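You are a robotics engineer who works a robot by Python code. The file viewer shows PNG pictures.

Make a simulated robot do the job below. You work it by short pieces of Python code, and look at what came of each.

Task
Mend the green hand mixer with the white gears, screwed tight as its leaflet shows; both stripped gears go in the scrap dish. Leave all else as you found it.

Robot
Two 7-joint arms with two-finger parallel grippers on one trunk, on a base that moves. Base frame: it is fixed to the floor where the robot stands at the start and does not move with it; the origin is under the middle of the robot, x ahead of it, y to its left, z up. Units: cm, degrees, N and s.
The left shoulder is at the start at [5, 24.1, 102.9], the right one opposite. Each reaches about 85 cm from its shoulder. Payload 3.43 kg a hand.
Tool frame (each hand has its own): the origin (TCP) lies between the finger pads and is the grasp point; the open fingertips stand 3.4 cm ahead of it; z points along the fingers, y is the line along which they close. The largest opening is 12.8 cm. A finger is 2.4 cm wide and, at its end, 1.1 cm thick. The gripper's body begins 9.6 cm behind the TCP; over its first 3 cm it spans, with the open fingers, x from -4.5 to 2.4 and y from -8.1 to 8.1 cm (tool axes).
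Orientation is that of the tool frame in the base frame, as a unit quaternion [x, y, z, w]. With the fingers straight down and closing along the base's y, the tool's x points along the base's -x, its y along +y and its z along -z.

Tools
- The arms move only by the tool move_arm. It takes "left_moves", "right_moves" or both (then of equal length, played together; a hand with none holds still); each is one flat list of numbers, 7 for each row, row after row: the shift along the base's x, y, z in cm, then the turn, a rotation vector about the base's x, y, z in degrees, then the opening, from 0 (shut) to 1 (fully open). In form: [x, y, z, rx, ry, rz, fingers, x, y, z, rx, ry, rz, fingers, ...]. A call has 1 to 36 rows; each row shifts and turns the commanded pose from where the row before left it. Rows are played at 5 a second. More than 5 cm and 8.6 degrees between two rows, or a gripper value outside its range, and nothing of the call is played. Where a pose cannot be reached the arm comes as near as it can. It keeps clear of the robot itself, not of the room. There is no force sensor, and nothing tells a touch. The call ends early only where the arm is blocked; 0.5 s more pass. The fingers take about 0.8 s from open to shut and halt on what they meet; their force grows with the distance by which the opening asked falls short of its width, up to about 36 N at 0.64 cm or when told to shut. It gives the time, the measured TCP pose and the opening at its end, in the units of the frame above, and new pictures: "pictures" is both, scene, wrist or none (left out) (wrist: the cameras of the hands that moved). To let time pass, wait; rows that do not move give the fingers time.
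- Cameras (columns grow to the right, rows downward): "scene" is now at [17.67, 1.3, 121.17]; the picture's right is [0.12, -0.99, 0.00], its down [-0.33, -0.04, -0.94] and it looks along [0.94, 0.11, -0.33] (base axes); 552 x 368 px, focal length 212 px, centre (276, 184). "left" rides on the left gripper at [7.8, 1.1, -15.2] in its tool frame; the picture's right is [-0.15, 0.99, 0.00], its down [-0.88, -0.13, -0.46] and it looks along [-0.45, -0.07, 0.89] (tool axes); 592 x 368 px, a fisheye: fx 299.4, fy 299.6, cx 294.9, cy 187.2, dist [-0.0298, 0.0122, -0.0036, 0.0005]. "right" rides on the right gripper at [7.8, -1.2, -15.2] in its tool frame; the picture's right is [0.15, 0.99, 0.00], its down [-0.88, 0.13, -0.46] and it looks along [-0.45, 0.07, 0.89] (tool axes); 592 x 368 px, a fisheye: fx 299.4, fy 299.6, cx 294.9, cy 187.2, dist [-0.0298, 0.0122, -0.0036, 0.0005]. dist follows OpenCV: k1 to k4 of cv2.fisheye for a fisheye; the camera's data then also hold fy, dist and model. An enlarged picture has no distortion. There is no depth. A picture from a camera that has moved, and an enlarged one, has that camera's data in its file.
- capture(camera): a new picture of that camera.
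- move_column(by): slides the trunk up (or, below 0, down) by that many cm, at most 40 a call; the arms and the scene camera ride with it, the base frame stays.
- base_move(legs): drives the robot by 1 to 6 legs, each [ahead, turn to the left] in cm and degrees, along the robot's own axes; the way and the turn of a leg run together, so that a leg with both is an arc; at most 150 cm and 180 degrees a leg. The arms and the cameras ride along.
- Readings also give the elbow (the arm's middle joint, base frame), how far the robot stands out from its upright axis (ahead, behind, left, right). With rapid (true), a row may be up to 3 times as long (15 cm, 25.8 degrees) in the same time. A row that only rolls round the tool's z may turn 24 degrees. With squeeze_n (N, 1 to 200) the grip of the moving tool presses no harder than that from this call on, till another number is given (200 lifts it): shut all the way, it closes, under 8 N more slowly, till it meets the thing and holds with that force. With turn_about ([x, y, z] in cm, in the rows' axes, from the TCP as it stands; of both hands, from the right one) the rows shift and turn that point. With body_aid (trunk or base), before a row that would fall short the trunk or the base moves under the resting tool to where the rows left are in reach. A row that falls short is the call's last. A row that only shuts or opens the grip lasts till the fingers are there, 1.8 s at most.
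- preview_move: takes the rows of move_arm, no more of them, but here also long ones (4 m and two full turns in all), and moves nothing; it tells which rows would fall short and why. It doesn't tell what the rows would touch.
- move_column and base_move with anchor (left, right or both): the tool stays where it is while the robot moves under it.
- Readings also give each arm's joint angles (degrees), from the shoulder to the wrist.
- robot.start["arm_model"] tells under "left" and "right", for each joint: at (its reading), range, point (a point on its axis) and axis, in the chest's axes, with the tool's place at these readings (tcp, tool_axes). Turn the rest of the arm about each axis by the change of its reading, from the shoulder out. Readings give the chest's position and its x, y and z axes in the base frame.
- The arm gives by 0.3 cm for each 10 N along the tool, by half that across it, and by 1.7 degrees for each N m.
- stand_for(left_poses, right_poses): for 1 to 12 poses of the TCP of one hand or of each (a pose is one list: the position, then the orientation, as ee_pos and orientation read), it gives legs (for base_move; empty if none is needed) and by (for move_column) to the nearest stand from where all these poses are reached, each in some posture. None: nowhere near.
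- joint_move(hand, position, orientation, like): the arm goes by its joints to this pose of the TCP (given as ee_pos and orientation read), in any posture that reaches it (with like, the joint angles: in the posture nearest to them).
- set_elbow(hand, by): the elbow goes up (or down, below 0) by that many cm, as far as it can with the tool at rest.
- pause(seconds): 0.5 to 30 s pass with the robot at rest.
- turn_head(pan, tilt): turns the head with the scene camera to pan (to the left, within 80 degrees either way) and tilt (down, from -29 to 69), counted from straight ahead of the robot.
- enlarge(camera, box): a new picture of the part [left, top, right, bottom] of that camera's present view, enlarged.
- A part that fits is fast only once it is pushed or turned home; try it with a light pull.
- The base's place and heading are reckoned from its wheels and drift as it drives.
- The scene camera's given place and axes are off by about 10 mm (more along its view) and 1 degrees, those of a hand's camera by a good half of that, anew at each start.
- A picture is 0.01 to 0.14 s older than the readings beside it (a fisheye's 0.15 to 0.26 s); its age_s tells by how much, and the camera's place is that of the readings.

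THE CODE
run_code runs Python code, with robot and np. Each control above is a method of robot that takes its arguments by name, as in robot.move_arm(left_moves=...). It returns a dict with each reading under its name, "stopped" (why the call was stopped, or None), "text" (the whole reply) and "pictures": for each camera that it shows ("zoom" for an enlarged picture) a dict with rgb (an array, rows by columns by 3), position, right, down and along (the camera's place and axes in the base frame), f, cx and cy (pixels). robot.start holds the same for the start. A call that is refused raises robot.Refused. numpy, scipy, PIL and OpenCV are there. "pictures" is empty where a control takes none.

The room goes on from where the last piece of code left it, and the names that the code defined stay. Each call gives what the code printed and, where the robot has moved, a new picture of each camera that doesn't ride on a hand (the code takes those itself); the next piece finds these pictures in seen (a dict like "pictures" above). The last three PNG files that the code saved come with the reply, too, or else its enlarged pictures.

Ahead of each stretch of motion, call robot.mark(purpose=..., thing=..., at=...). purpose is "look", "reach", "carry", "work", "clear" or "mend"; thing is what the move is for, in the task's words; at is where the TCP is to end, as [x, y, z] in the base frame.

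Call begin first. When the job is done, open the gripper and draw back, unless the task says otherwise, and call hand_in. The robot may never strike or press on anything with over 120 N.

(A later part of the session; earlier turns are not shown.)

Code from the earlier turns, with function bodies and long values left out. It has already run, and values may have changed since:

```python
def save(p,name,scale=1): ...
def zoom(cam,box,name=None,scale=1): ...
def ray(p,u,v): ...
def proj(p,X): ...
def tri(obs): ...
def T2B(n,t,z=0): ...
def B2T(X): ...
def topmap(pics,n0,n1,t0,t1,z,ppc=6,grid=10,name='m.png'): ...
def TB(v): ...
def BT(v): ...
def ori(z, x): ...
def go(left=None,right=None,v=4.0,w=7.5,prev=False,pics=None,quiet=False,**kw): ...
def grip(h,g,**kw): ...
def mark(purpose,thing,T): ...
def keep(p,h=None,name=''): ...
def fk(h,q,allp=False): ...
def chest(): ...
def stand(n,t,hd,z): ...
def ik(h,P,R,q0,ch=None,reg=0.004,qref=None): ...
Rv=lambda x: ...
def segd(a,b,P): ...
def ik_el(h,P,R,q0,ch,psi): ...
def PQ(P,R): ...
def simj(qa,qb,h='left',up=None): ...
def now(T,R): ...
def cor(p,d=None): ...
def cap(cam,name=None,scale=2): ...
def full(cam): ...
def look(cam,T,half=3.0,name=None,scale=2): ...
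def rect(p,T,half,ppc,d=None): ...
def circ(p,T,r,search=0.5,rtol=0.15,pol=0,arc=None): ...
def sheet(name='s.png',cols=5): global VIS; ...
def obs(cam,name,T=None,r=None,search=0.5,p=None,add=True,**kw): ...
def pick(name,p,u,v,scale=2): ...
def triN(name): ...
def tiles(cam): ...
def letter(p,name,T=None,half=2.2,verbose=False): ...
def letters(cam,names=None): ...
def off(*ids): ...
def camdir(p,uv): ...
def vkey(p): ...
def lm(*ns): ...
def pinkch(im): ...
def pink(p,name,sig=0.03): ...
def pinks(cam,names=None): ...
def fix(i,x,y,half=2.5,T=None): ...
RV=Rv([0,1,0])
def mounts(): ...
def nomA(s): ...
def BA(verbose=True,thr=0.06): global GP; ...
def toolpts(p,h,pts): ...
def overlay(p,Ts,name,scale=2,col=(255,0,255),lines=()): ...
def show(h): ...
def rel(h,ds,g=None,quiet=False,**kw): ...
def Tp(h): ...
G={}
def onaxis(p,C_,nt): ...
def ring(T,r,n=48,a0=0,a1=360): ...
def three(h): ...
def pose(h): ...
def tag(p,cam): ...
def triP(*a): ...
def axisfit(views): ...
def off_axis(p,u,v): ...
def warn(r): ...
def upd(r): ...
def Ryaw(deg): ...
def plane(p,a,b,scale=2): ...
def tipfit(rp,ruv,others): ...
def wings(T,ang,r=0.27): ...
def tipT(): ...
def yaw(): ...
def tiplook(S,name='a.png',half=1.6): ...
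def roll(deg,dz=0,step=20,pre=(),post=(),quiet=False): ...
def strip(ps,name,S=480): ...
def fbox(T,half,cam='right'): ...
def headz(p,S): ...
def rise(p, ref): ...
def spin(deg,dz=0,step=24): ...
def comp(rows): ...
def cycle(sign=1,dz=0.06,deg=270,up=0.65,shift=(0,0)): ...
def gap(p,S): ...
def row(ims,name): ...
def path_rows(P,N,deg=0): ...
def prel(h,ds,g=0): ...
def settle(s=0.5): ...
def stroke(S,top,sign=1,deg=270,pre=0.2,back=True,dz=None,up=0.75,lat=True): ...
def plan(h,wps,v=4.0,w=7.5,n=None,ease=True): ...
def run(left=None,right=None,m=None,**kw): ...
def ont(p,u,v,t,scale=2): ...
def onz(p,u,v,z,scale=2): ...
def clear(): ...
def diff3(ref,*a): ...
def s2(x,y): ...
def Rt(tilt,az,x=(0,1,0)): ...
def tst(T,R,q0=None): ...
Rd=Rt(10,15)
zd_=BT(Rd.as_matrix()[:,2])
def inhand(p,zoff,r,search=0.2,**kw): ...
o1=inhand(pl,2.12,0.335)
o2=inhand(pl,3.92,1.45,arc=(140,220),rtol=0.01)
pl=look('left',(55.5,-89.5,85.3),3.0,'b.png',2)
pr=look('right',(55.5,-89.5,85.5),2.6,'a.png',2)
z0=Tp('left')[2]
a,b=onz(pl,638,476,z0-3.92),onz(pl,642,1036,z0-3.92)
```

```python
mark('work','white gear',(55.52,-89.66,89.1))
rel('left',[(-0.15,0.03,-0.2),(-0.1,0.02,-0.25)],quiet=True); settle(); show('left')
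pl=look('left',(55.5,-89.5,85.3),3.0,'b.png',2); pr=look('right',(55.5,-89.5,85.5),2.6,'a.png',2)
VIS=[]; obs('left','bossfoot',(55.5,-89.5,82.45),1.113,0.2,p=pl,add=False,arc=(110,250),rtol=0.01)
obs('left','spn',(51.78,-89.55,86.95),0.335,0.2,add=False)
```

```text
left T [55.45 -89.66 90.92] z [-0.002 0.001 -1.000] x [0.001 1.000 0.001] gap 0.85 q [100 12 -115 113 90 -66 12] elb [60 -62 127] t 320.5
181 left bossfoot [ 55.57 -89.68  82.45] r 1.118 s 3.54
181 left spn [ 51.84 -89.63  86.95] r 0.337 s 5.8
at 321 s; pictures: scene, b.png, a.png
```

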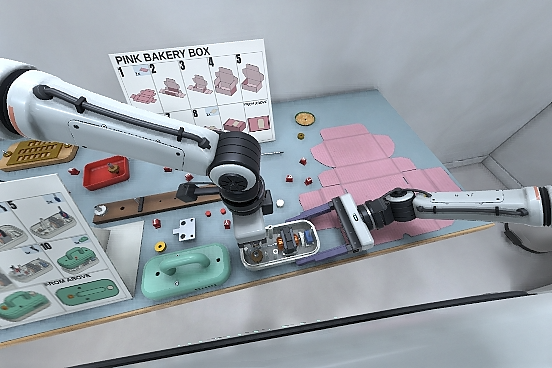

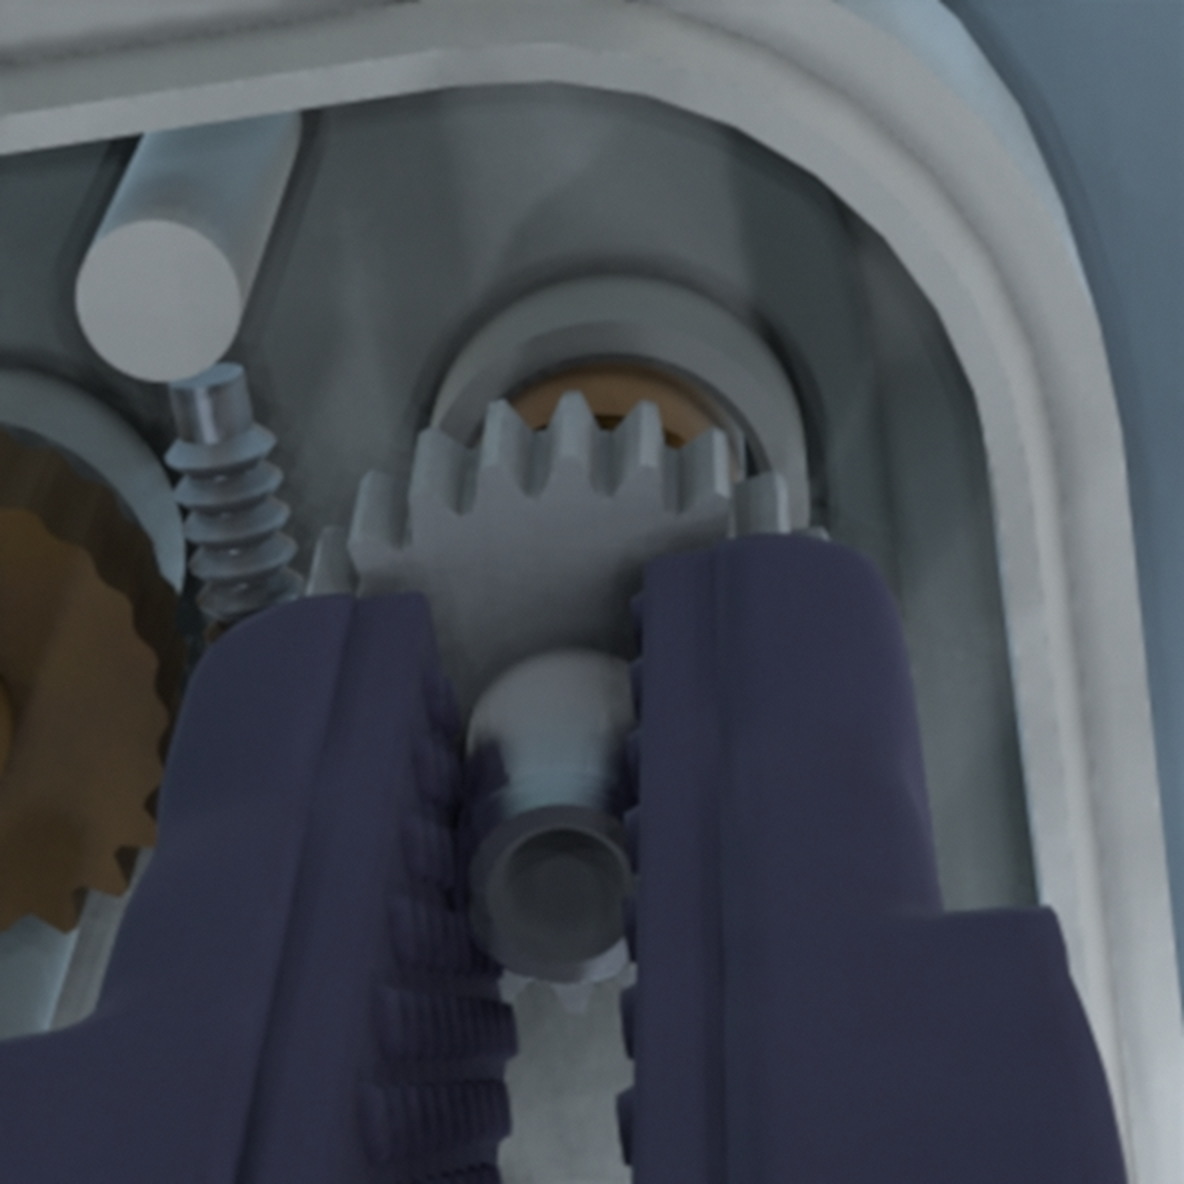

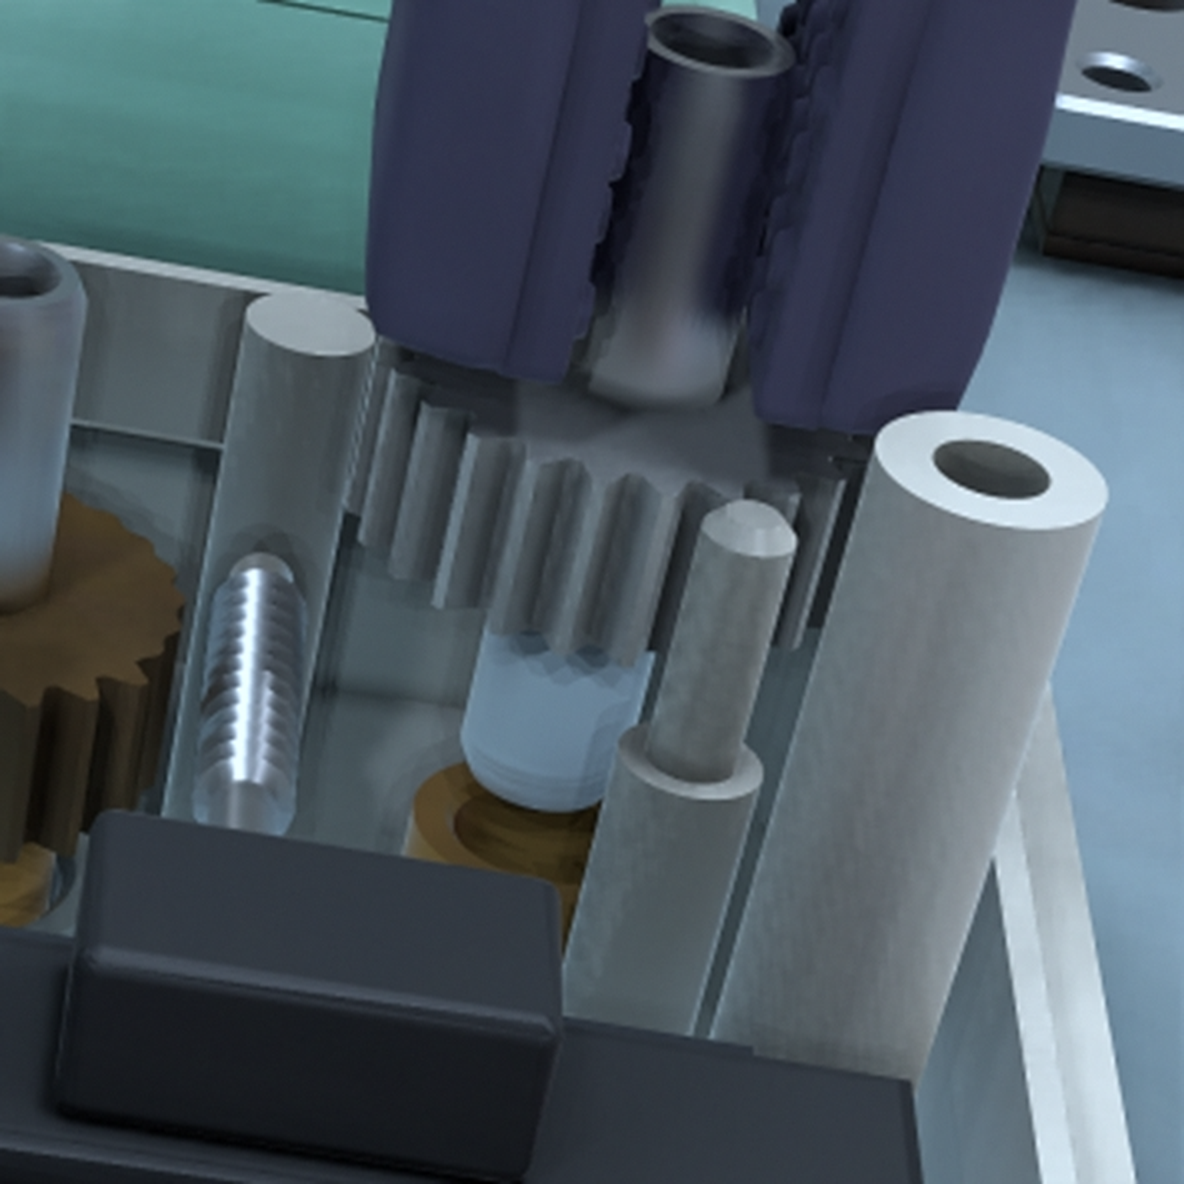

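```python
rel('left',[(0.11,-0.08,-0.05),(0,0,-0.25),(0,0,-0.35),(0,0,-0.45),(0,0,-0.45),(0,0,-0.3)],quiet=True); settle(); show('left')
pl=look('left',(55.5,-89.5,85.3),3.0,'b.png',2); pr=look('right',(54,-89.5,85.8),3,'a.png',2)
VIS=[]; print(inhand(pl,2.12,0.335))
```

```text
left T [55.39 -89.62 89.03] z [-0.001 0.001 -1.000] x [0.001 1.000 0.001] gap 0.85 q [98 12 -116 112 88 -64 13] elb [60 -63 126] t 322.7
181 left x [ 55.35 -89.54  86.91] r 0.331 s 1.9
[-0.04  0.08 -2.12]
at 323 s; pictures: scene, b.png, a.png
```

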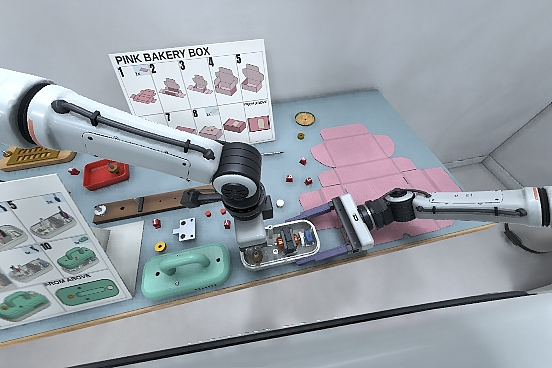

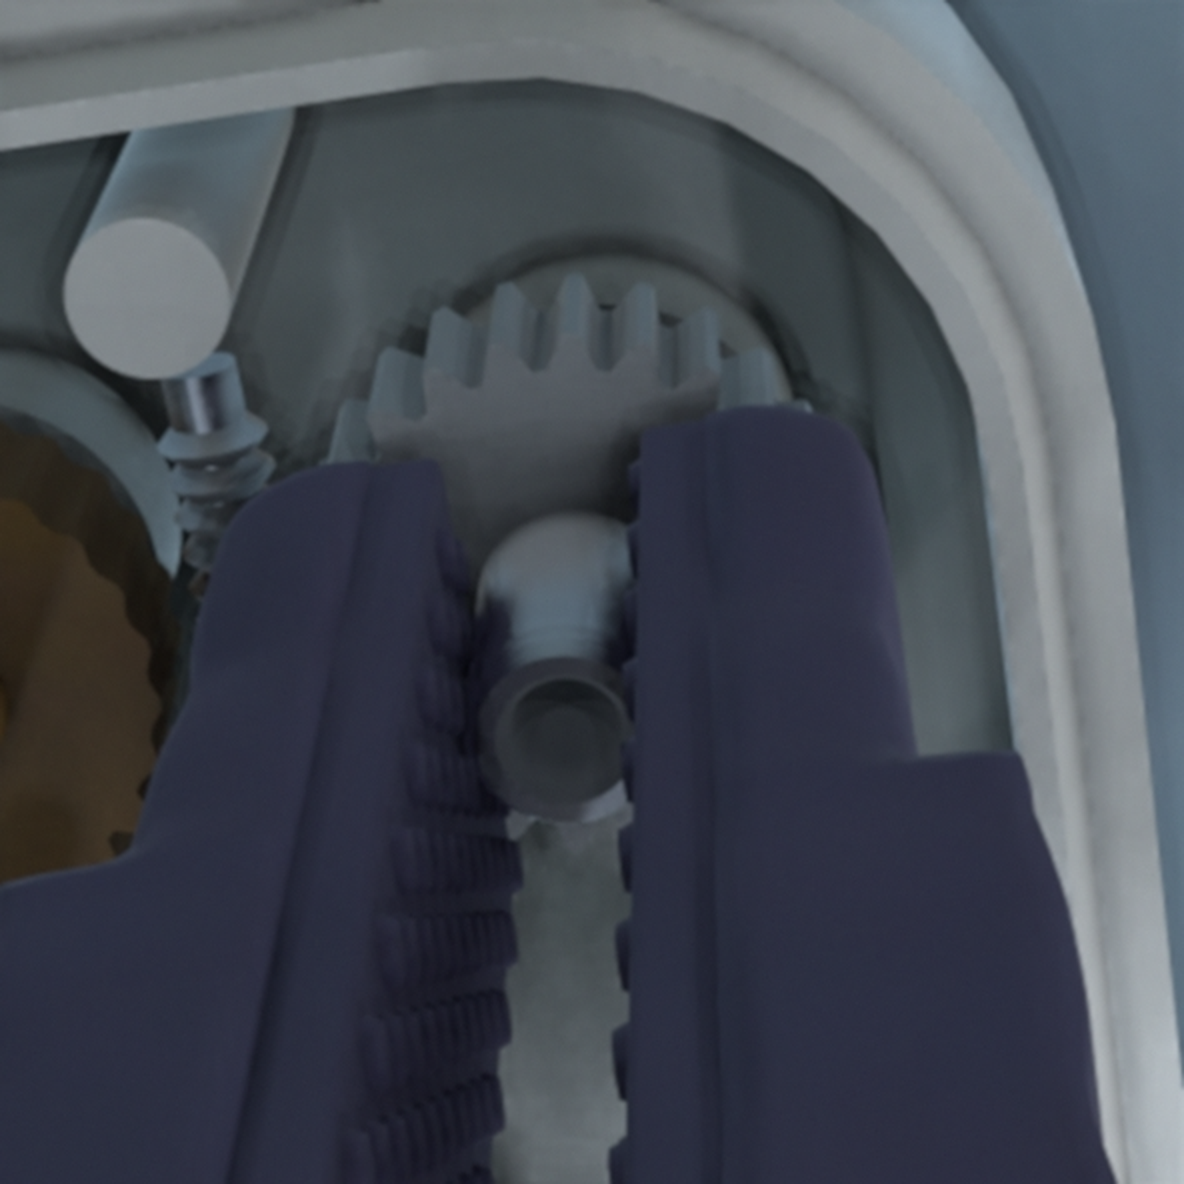

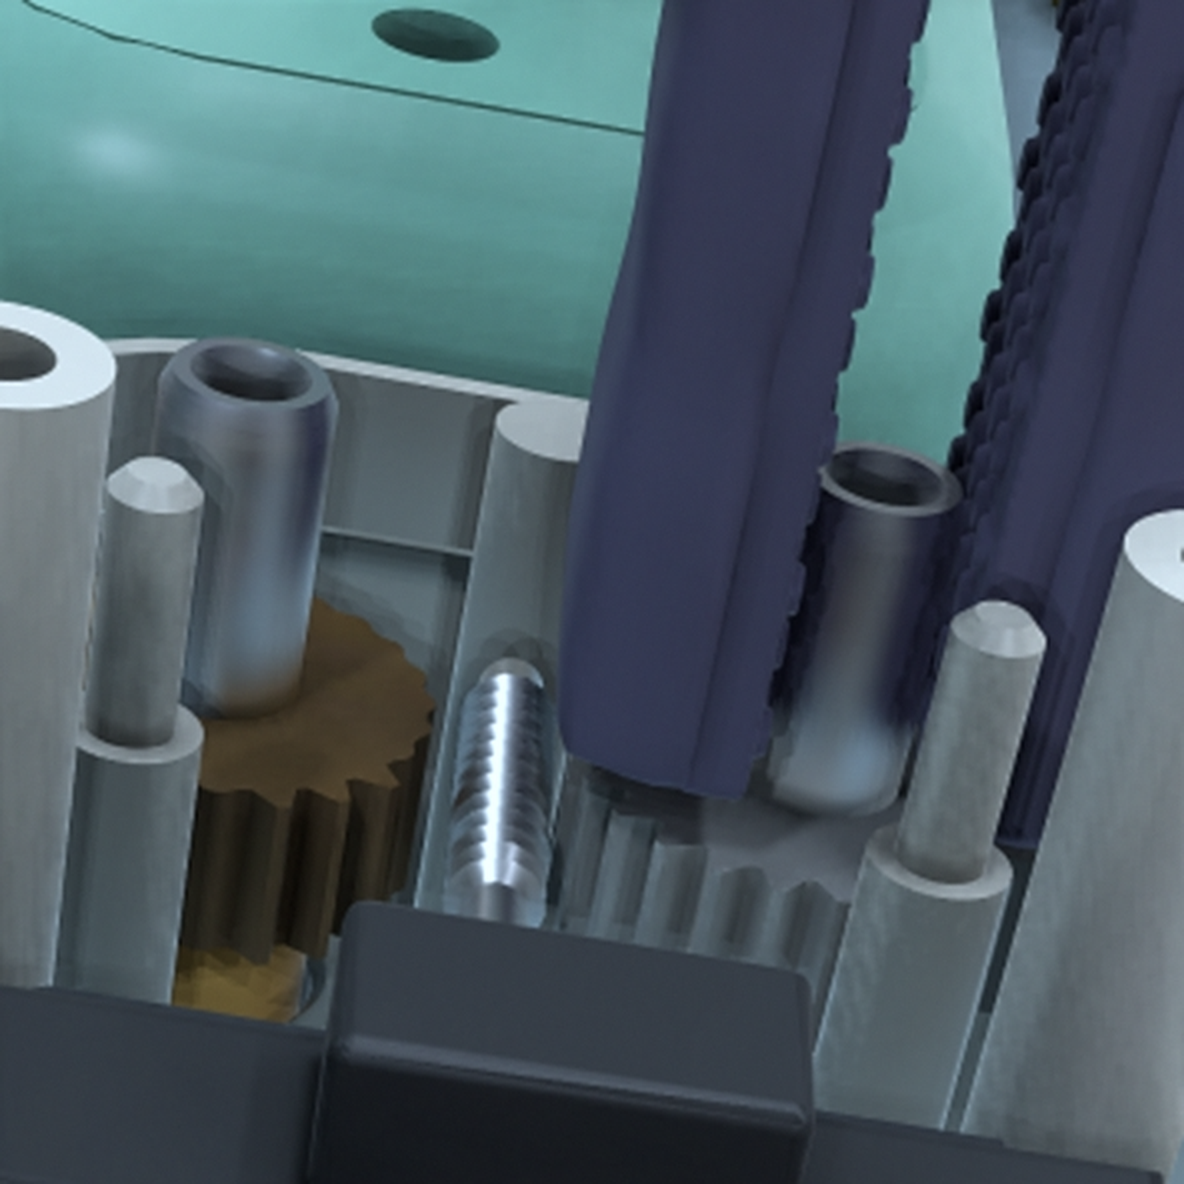

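```python
rel('left',[(0.12,-0.03,0)],quiet=True)
mark('clear','white gear',(55.5,-89.6,91.3))
grip('left',0.15); show('left')
run(left=[(TB((55.5,-89.6,91.0)),RV,0.15,1.6),(TB((53.65,-89.55,91.6)),RV,0.15,2.0),(TB((51.82,-89.5,91.0)),RV,0.15,2.0),(TB((51.82,-89.5,89.1)),RV,0.15,1.3)],m=('reach','stripped gear',(51.82,-89.5,89.1)))
settle(); show('left')
pl=look('left',(51.8,-89.5,85.5),3.0,'b.png',2); pr=look('right',(53,-89.5,85.8),3.4,'a.png',2)
VIS=[]; obs('left','spn',(51.78,-89.55,86.95),0.335,0.2,add=False,p=pl); obs('left','spf',(55.48,-89.55,86.95),0.335,0.25,add=False)
obs('left','bossfoot',(51.8,-89.5,82.45),1.113,0.2,p=pl,add=False,arc=(130,230),rtol=0.01)
obs('left','tabpost',(53.64,-87.3,86.05),0.42,0.3,add=False); sheet('c.png')
```

```text
left gap 1.91 None
left T [55.58 -89.69 88.91] z [-0.003 0.002 -1.000] x [0.001 1.000 0.002] gap 1.91 q [98 12 -116 112 88 -64 13] elb [59 -63 126] t 324.0
6 rows every row is in reach
left T [51.81 -89.54 89.21] z [0.006 -0.002 -1.000] x [0.002 1.000 -0.002] gap 1.91 q [98 10 -117 119 85 -64 22] elb [60 -64 127] t 325.6
left T [51.82 -89.53 89.21] z [0.007 -0.001 -1.000] x [0.002 1.000 -0.001] gap 1.91 q [98 10 -117 119 85 -64 22] elb [60 -64 126] t 326.1
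181 left spn [ 51.89 -89.57  86.95] r 0.336 s 4.41
181 left spf [ 55.57 -89.54  86.95] r 0.337 s 5.05
181 left bossfoot [ 51.9  -89.64  82.45] r 1.137 s 3.14
181 left tabpost [ 53.74 -87.31  86.05] r 0.4 s 4.14
at 326 s; pictures: scene, b.png, a.png, c.png
```

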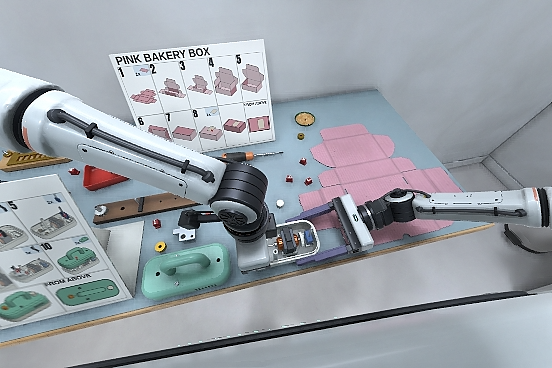

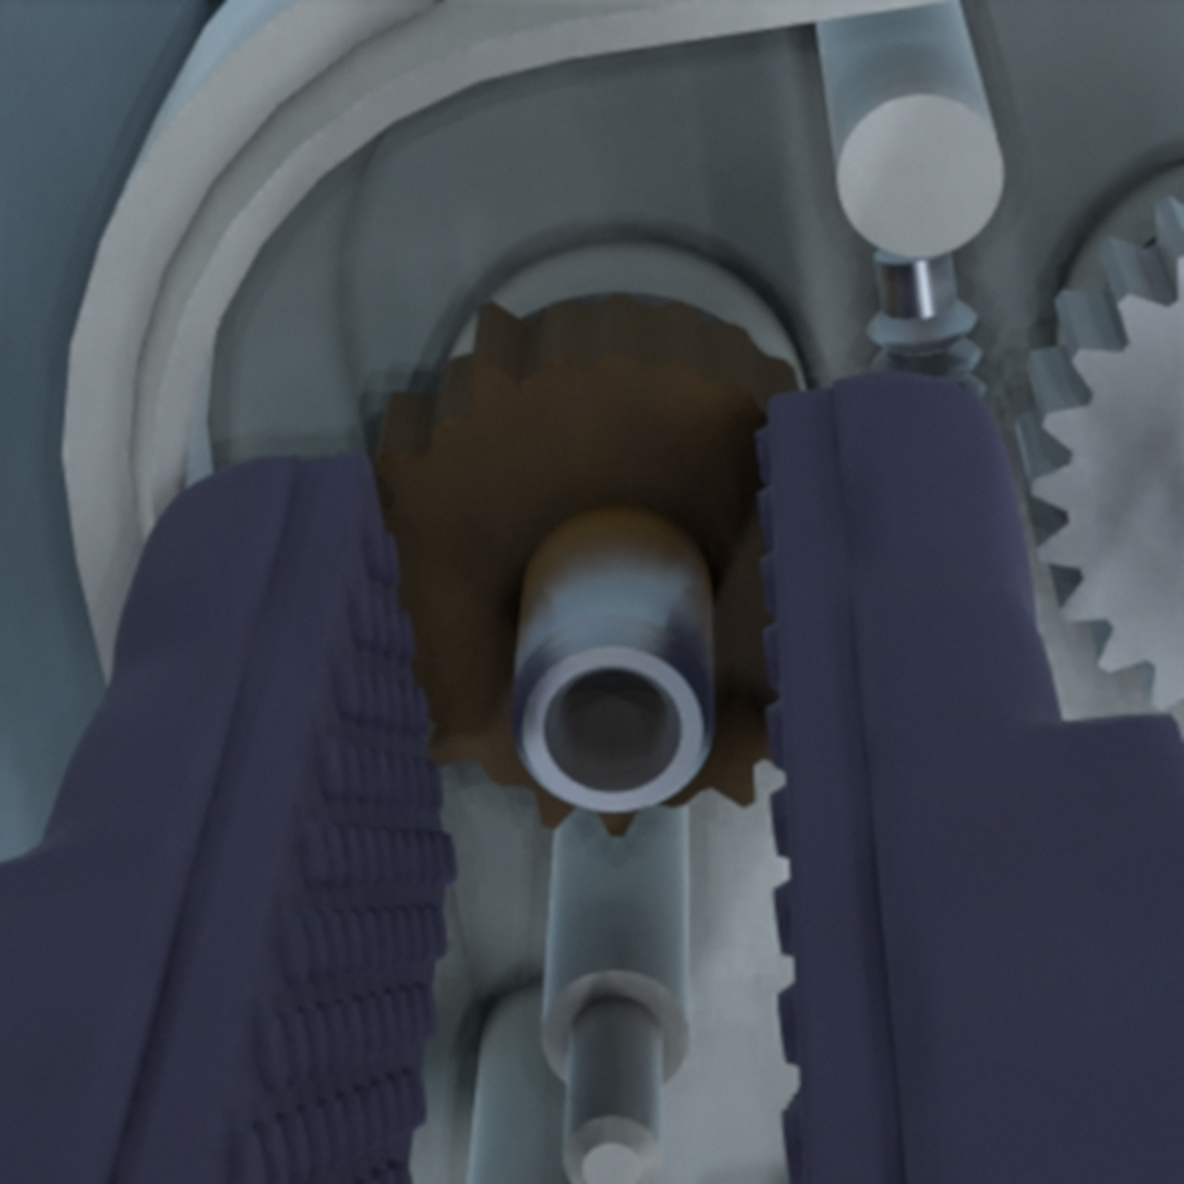

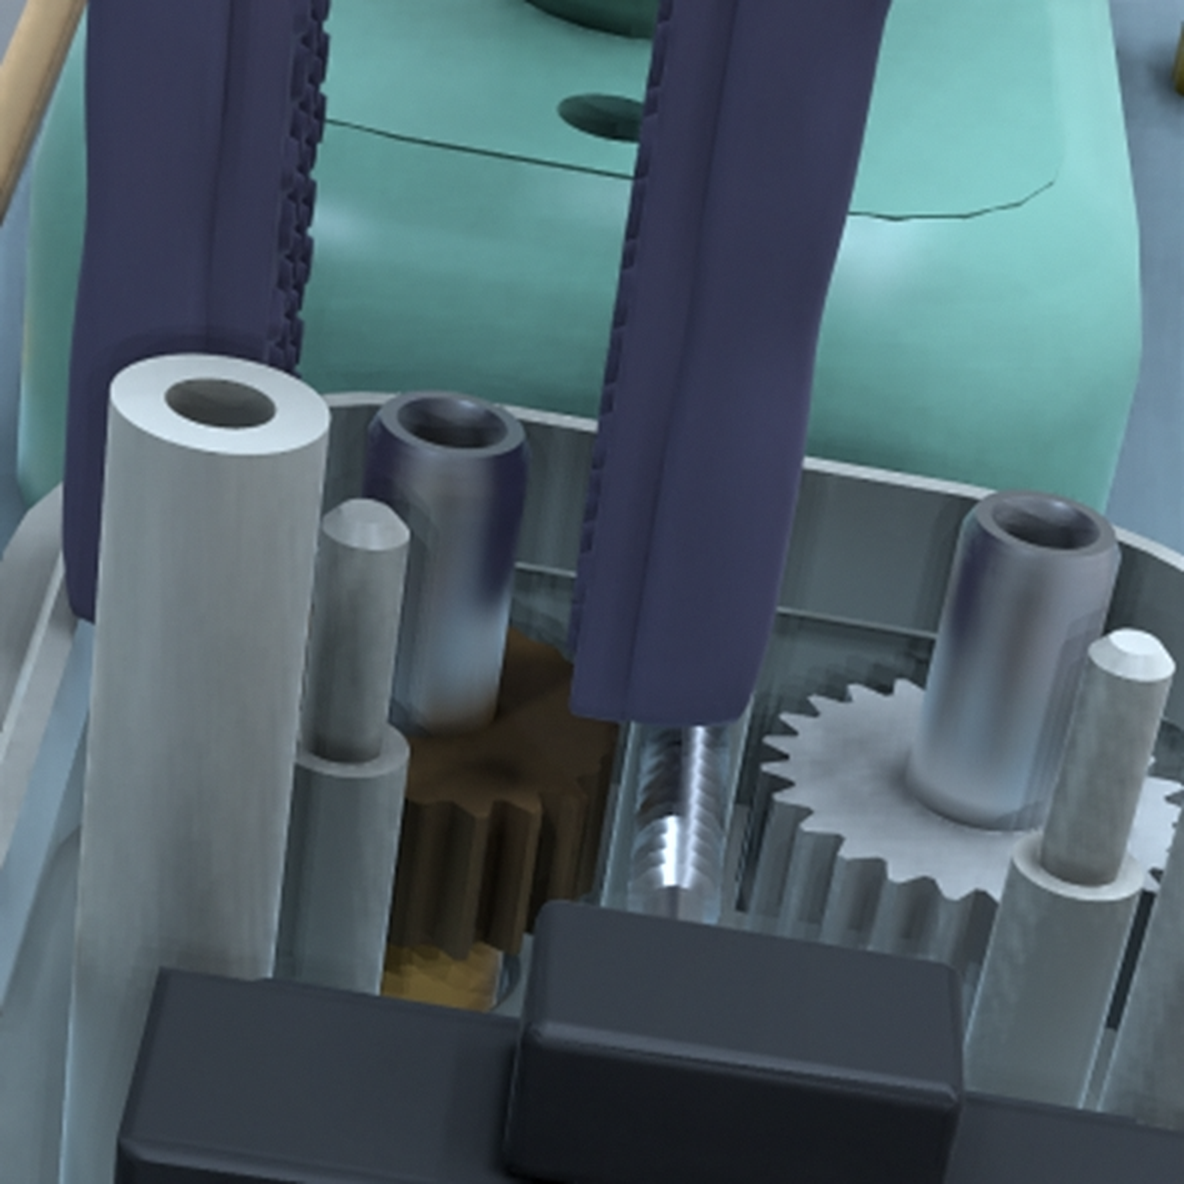

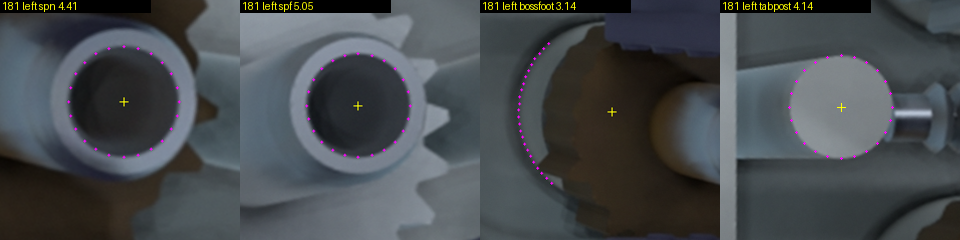

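```python
rel('left',[(0.08,0,-0.08,0,0.3,0),(0,0,0)],quiet=True)
grip('left',0.0); G['gn']=pose('left'); show('left')
VIS=[]; pl=look('left',(51.8,-89.5,85.5),3.0)
c1=obs('left','spn',(51.82,-89.55,86.95),0.335,0.2,add=False,p=pl); c2=obs('left','tabpost',(53.64,-87.3,86.05),0.42,0.3,add=False)
e=(c1-c2)[:2]-np.array([-1.85,-2.26]); print('off the axis',e)
ab=[float(x) for x in TB((c1-Tp('left'))*np.array([1,1,0]))]
mark('work','stripped gear',(51.8,-89.5,91.3))
e=np.clip(e,-0.1,0.1)
rel('left',[(-e[0],-e[1],0),(0,0,0.1,0,0,16),(0,0,0.12,0,0,-16),(0,0,0.12,0,0,-16),(0,0,0.12,0,0,16),(0,0,0.12,0,0,16),(0,0,0.14,0,0,-16)],quiet=True,rapid=True,turn_about=ab); settle(); show('left')
pl=look('left',(51.8,-89.5,85.5),3.0,'b.png',2); pr=look('right',(52.3,-89.5,85.5),2.6,'a.png',2)
VIS=[]; c1=obs('left','spn',(51.82,-89.55,Tp('left')[2]-BT(G['gn'][0])[2]+86.95),0.335,0.2,add=False,p=pl); c2=obs('left','tabpost',(53.64,-87.3,86.05),0.42,0.3,add=False); print((c1-c2)[:2]-np.array([-1.85,-2.26]))
```

```text
left gap 0.89 None
left T [51.86 -89.46 89.19] z [0.004 0.001 -1.000] x [0.002 1.000 0.001] gap 0.89 q [98 10 -117 118 85 -64 21] elb [60 -64 126] t 327.5
181 left spn [ 51.84 -89.53  86.95] r 0.326 s 2.45
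181 left tabpost [ 53.72 -87.26  86.05] r 0.4 s 4.15
off the axis [-0.03 -0.01]
left T [51.85 -89.46 89.69] z [0.001 -0.001 -1.000] x [-0.004 1.000 -0.001] gap 0.89 q [99 10 -116 118 86 -64 21] elb [59 -64 126] t 329.9
181 left spn [ 51.82 -89.52  87.46] r 0.327 s 2.5
181 left tabpost [ 53.63 -87.28  86.05] r 0.4 s 4.21
[0.04 0.01]
at 330 s; pictures: scene, b.png, a.png
```

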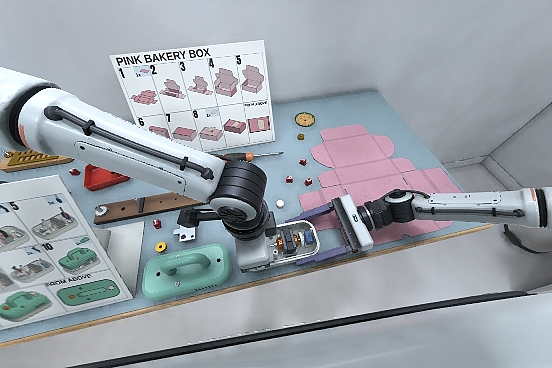

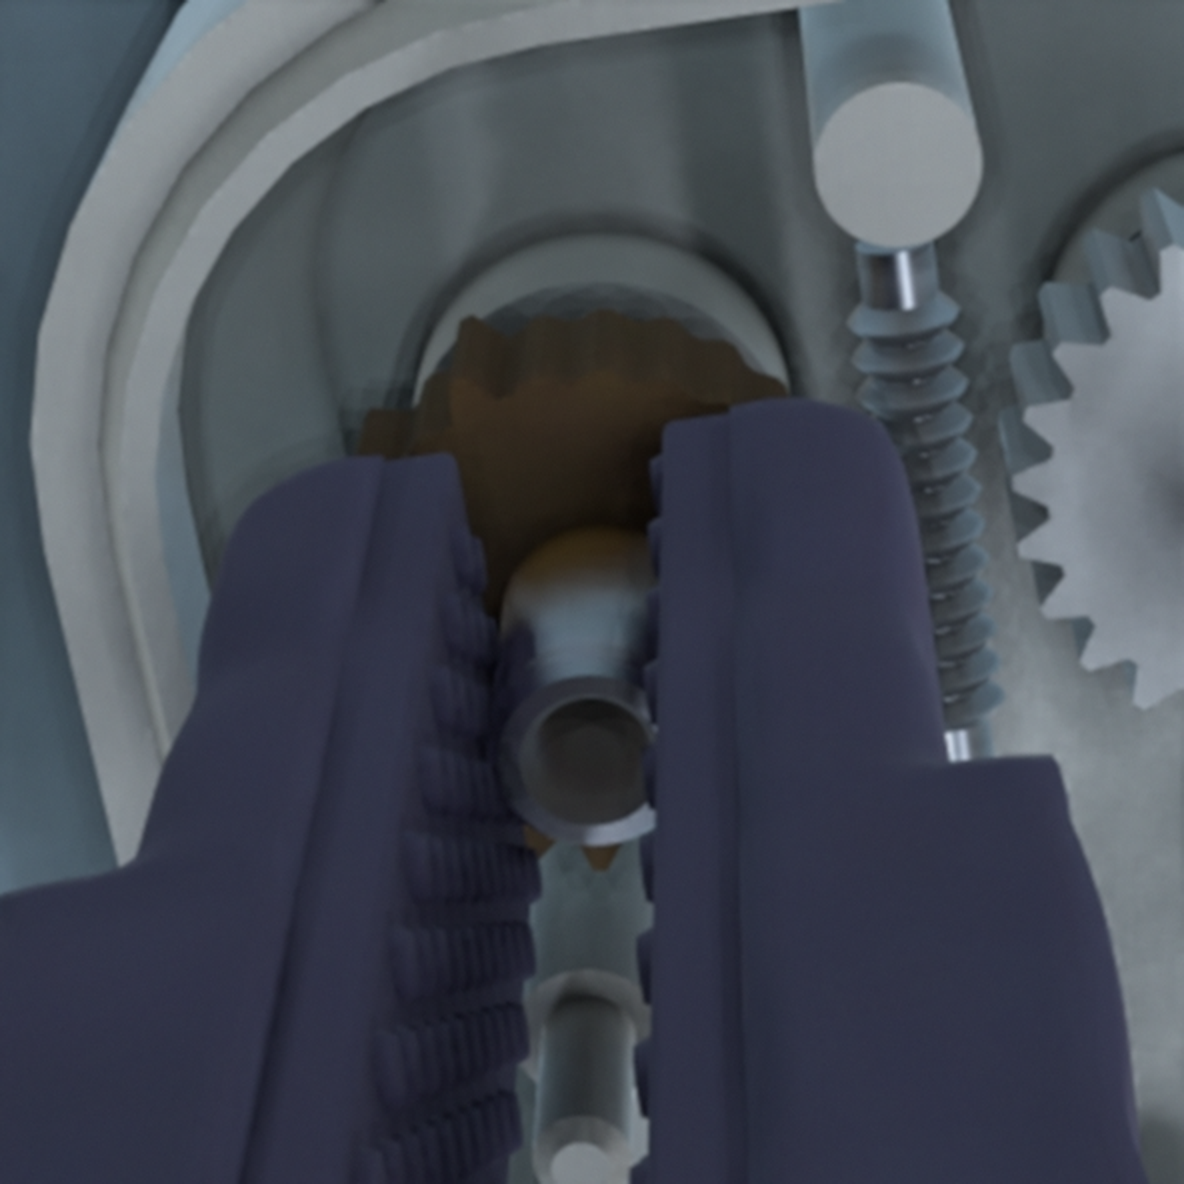

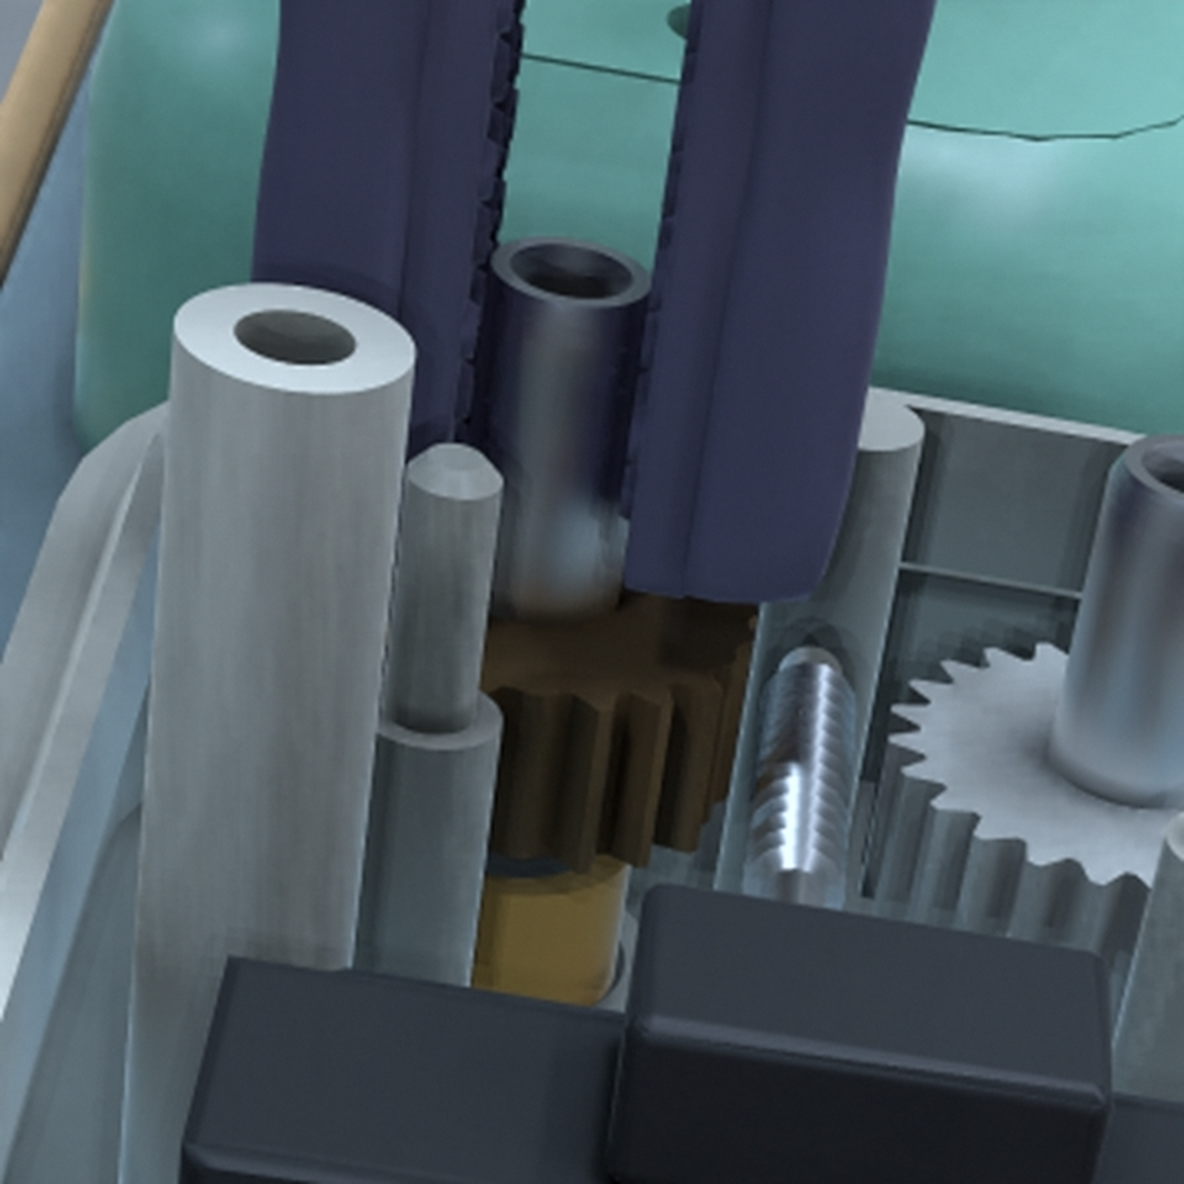

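```python
rel('left',[(-0.03,0,0.15),(0,0,0.2),(0,0,0.2),(0,0,0.25),(0,0,0.3),(0,0,0.45)],quiet=True); settle(); show('left')
pr=look('right',(52.3,-89.5,85.5),2.6,'a.png',2)
```

```text
left T [51.77 -89.52 91.34] z [0.001 -0.001 -1.000] x [-0.003 1.000 -0.001] gap 0.89 q [100 11 -114 119 88 -65 21] elb [59 -63 127] t 331.9
at 332 s; pictures: scene, a.png
```

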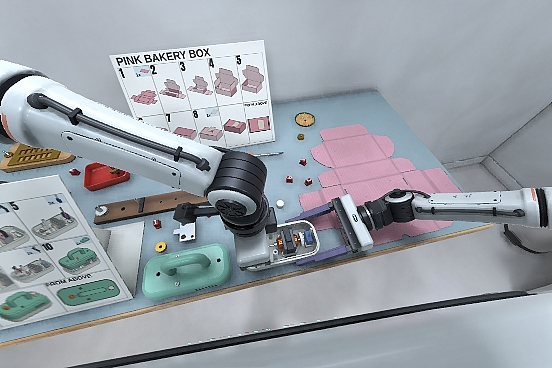

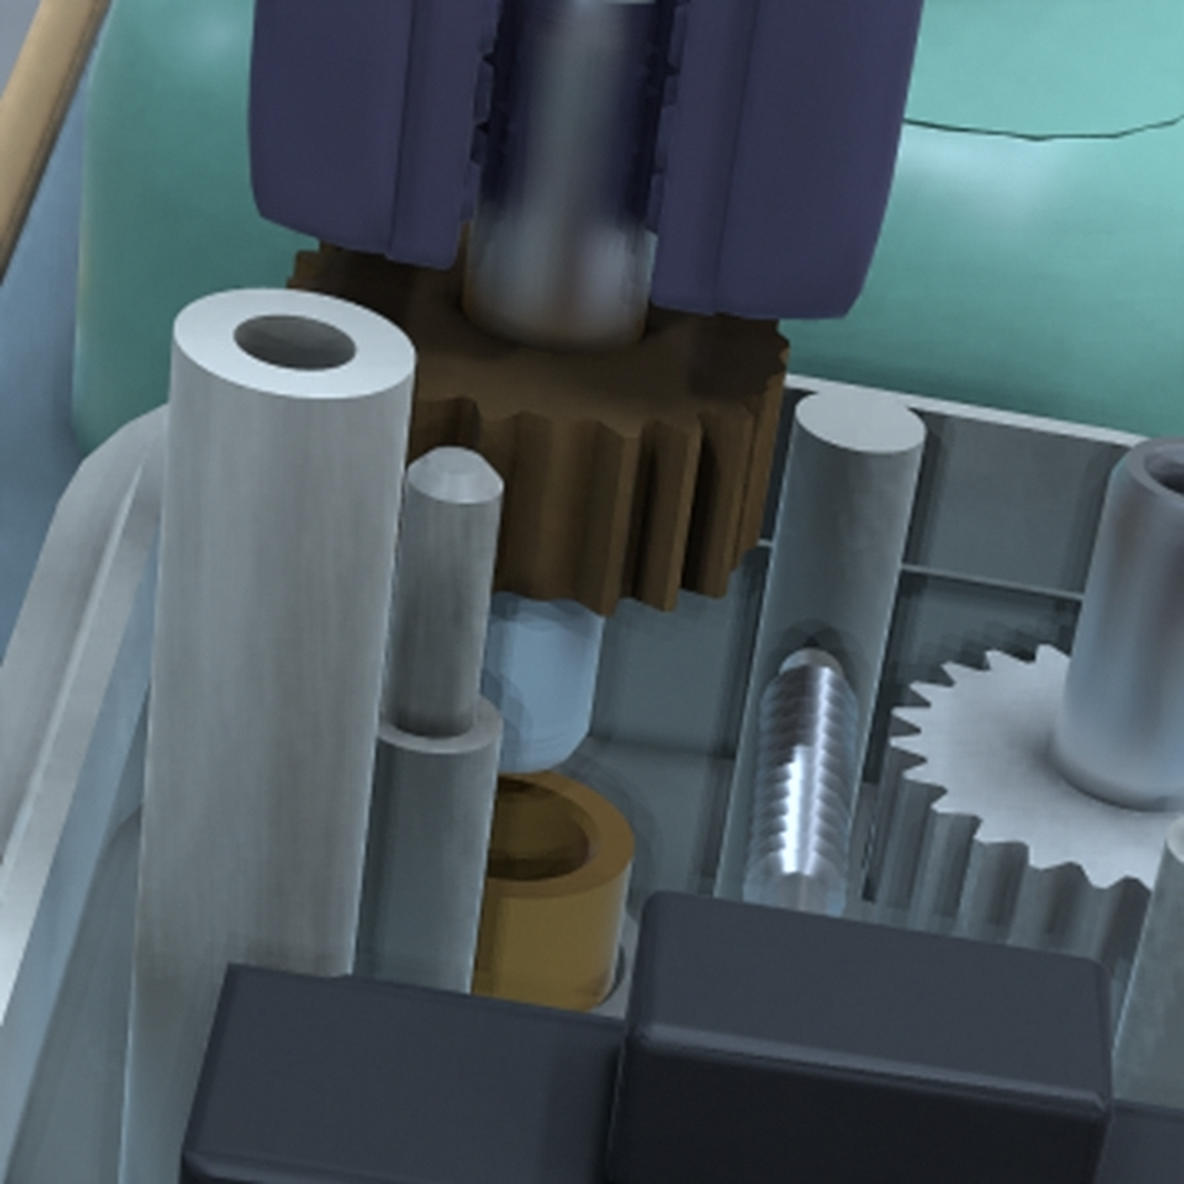

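```python
T2=np.array([86.6,-46.2,82.55])-zd_*6.5
run(left=[(TB((51.95,-89.35,94.4)),RV,None,2.5),(TB((59,-85.5,96)),RV,None),(TB((78,-63,96)),Rt(6,15),None),(TB(T2+(-1.2,-1.5,5.5)),Rd,None),(TB(T2+(0,0,1.3)),Rd,None,2.2),(TB(T2),Rd,None,1.2)],m=('carry','stripped gear',T2))
print(clear())
pl=look('left',(86.6,-47,83),6,'b.png',2); ps=look('scene',(87,-48,84),7,'a.png',2); ps2=look('scene',(53.6,-89.5,84.5),4,'c.png',2)
VIS=[]; obs('scene','bush',(51.79,-89.55,84.15),0.6,0.2,p=ps2,add=False); obs('scene','spf',(55.49,-89.55,86.95),0.335,0.2,p=ps2,add=False); obs('scene','pn',add=False); obs('scene','pf',add=False)
```

```text
19 rows every row is in reach
left T [85.49 -46.50 88.87] z [0.167 0.047 -0.985] x [-0.003 0.999 0.047] gap 0.89 q [89 46 -114 52 101 -61 -81] elb [53 -46 122] t 336.4
8.0
181 scene bush [ 51.91 -89.57  84.15] r 0.597 s 7.05
181 scene spf [ 55.54 -89.51  86.95] r 0.332 s 6.6
181 scene pn [ 50.8  -93.79  88.69] r 0.554 s 6.99
181 scene pf [ 56.62 -93.78  88.69] r 0.554 s 5.53
at 337 s; pictures: scene, b.png, a.png, c.png
```

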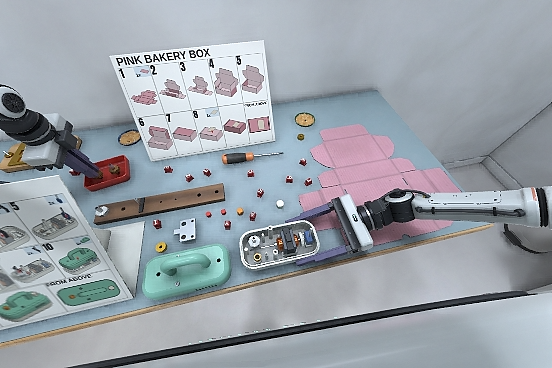

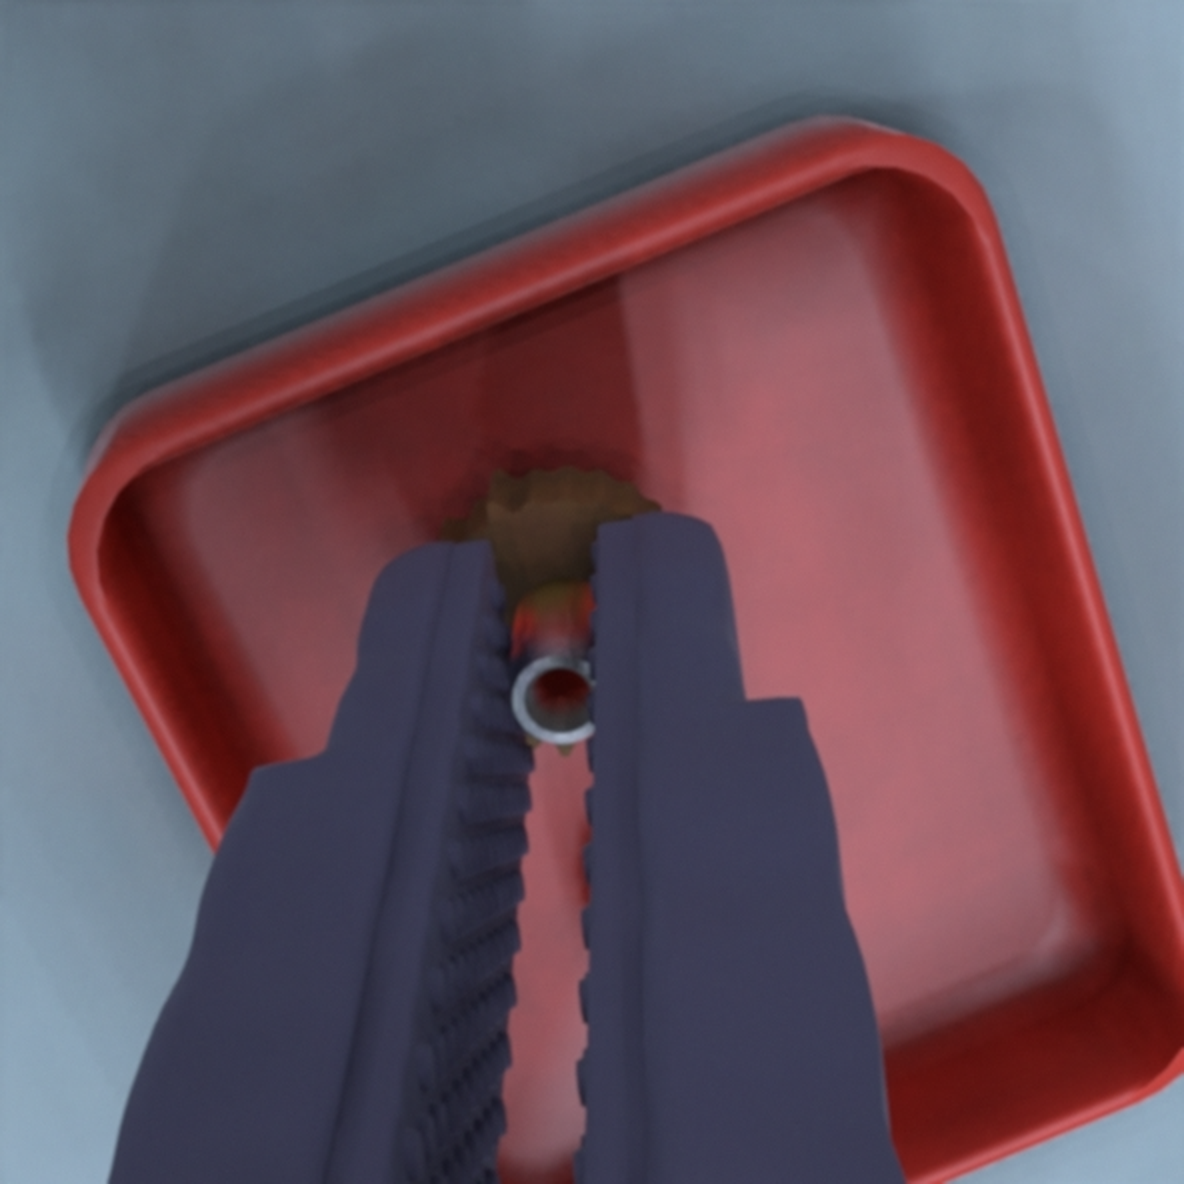

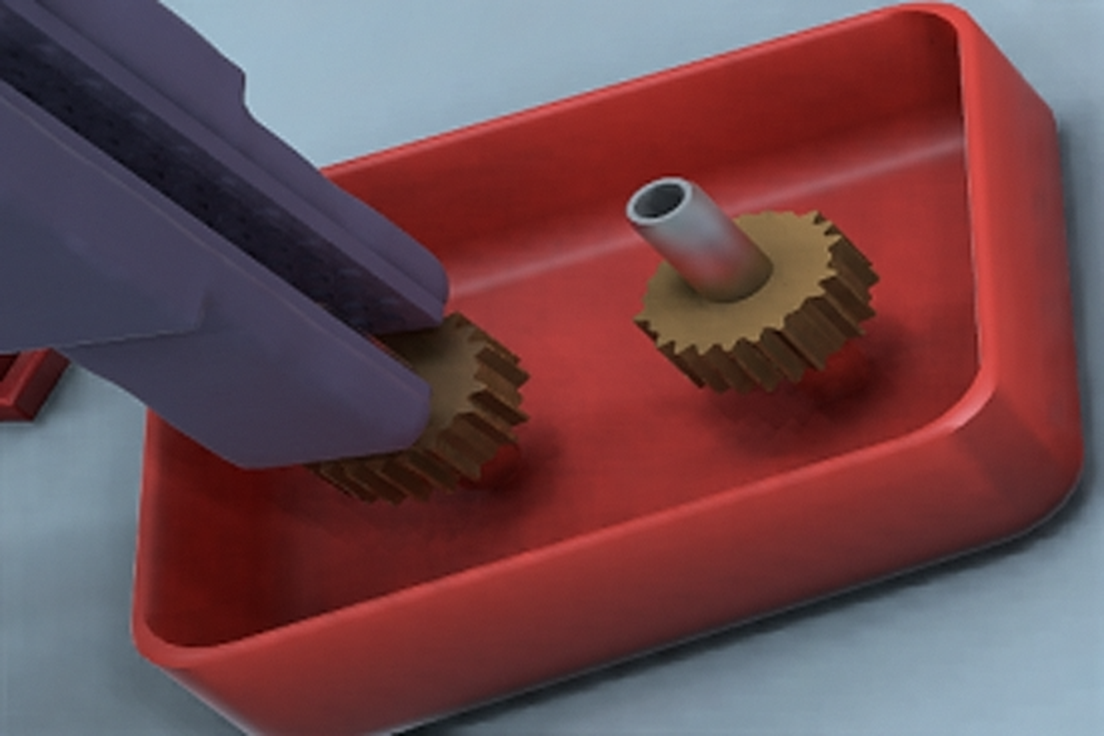

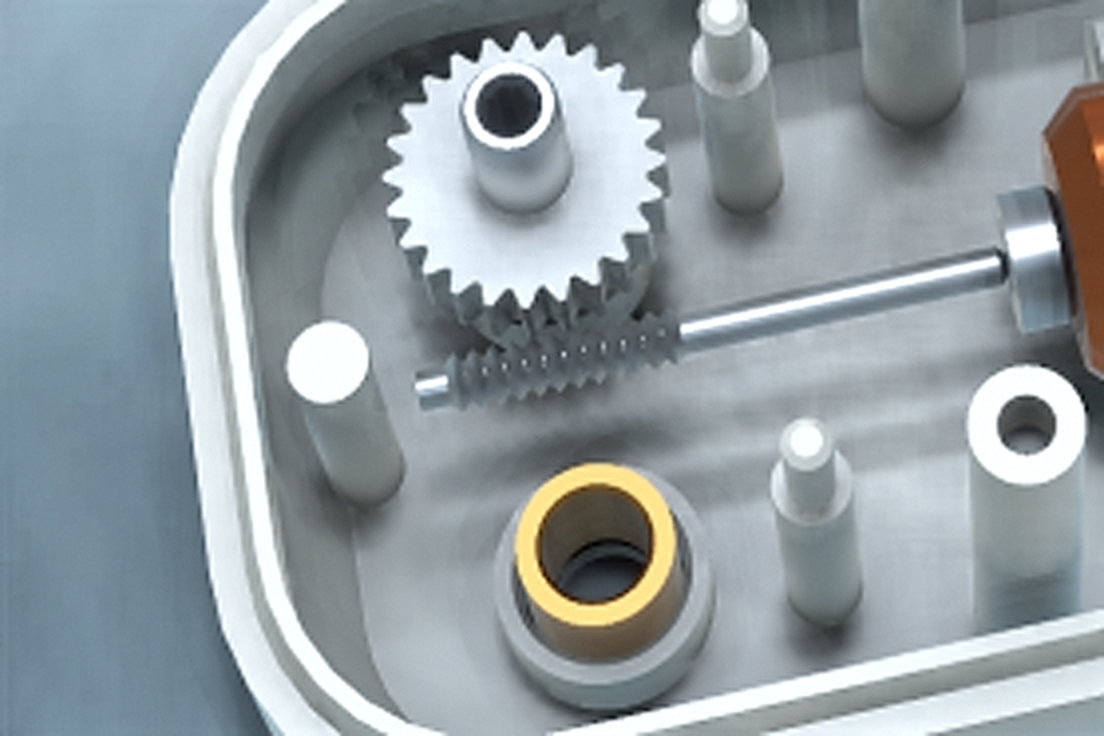

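```python
mark('clear','stripped gear',(84.9,-46.7,91.3))
grip('left',0.25)
run(left=[(TB((84.9,-46.7,91.3)),Rd,0.25,2.5),(TB((77,-50,91.2)),RV,0.16),(TB((72.9,-50.5,90.3)),RV,0.16,2.5),(TB((72.77,-50.53,88.42)),RV,0.16,1.2)],m=('reach','white gear',(72.77,-50.53,88.4)))
settle(); show('left'); print(clear())
pl=look('left',(72.8,-50.6,85.3),3.0,'b.png',2); pd=look('right',(80,-49,84),10,'c.png',2)
VIS=[]; print(obs('left','g1',(72.76,-50.58,86.29),0.335,0.25,p=pl,add=False)-Tp('left'))
```

```text
left gap 3.18 None
8 rows every row is in reach
left T [72.84 -50.50 88.53] z [-0.000 -0.002 -1.000] x [0.001 1.000 -0.002] gap 2.09 q [98 61 -120 85 96 -68 -64] elb [47 -40 124] t 340.2
left T [72.81 -50.50 88.50] z [-0.001 -0.002 -1.000] x [0.001 1.000 -0.002] gap 2.09 q [98 61 -120 85 96 -68 -64] elb [47 -40 124] t 340.8
6.1
181 left g1 [ 72.68 -50.66  86.29] r 0.338 s 5.55
[-0.13 -0.16 -2.21]
at 341 s; pictures: scene, b.png, c.png
```

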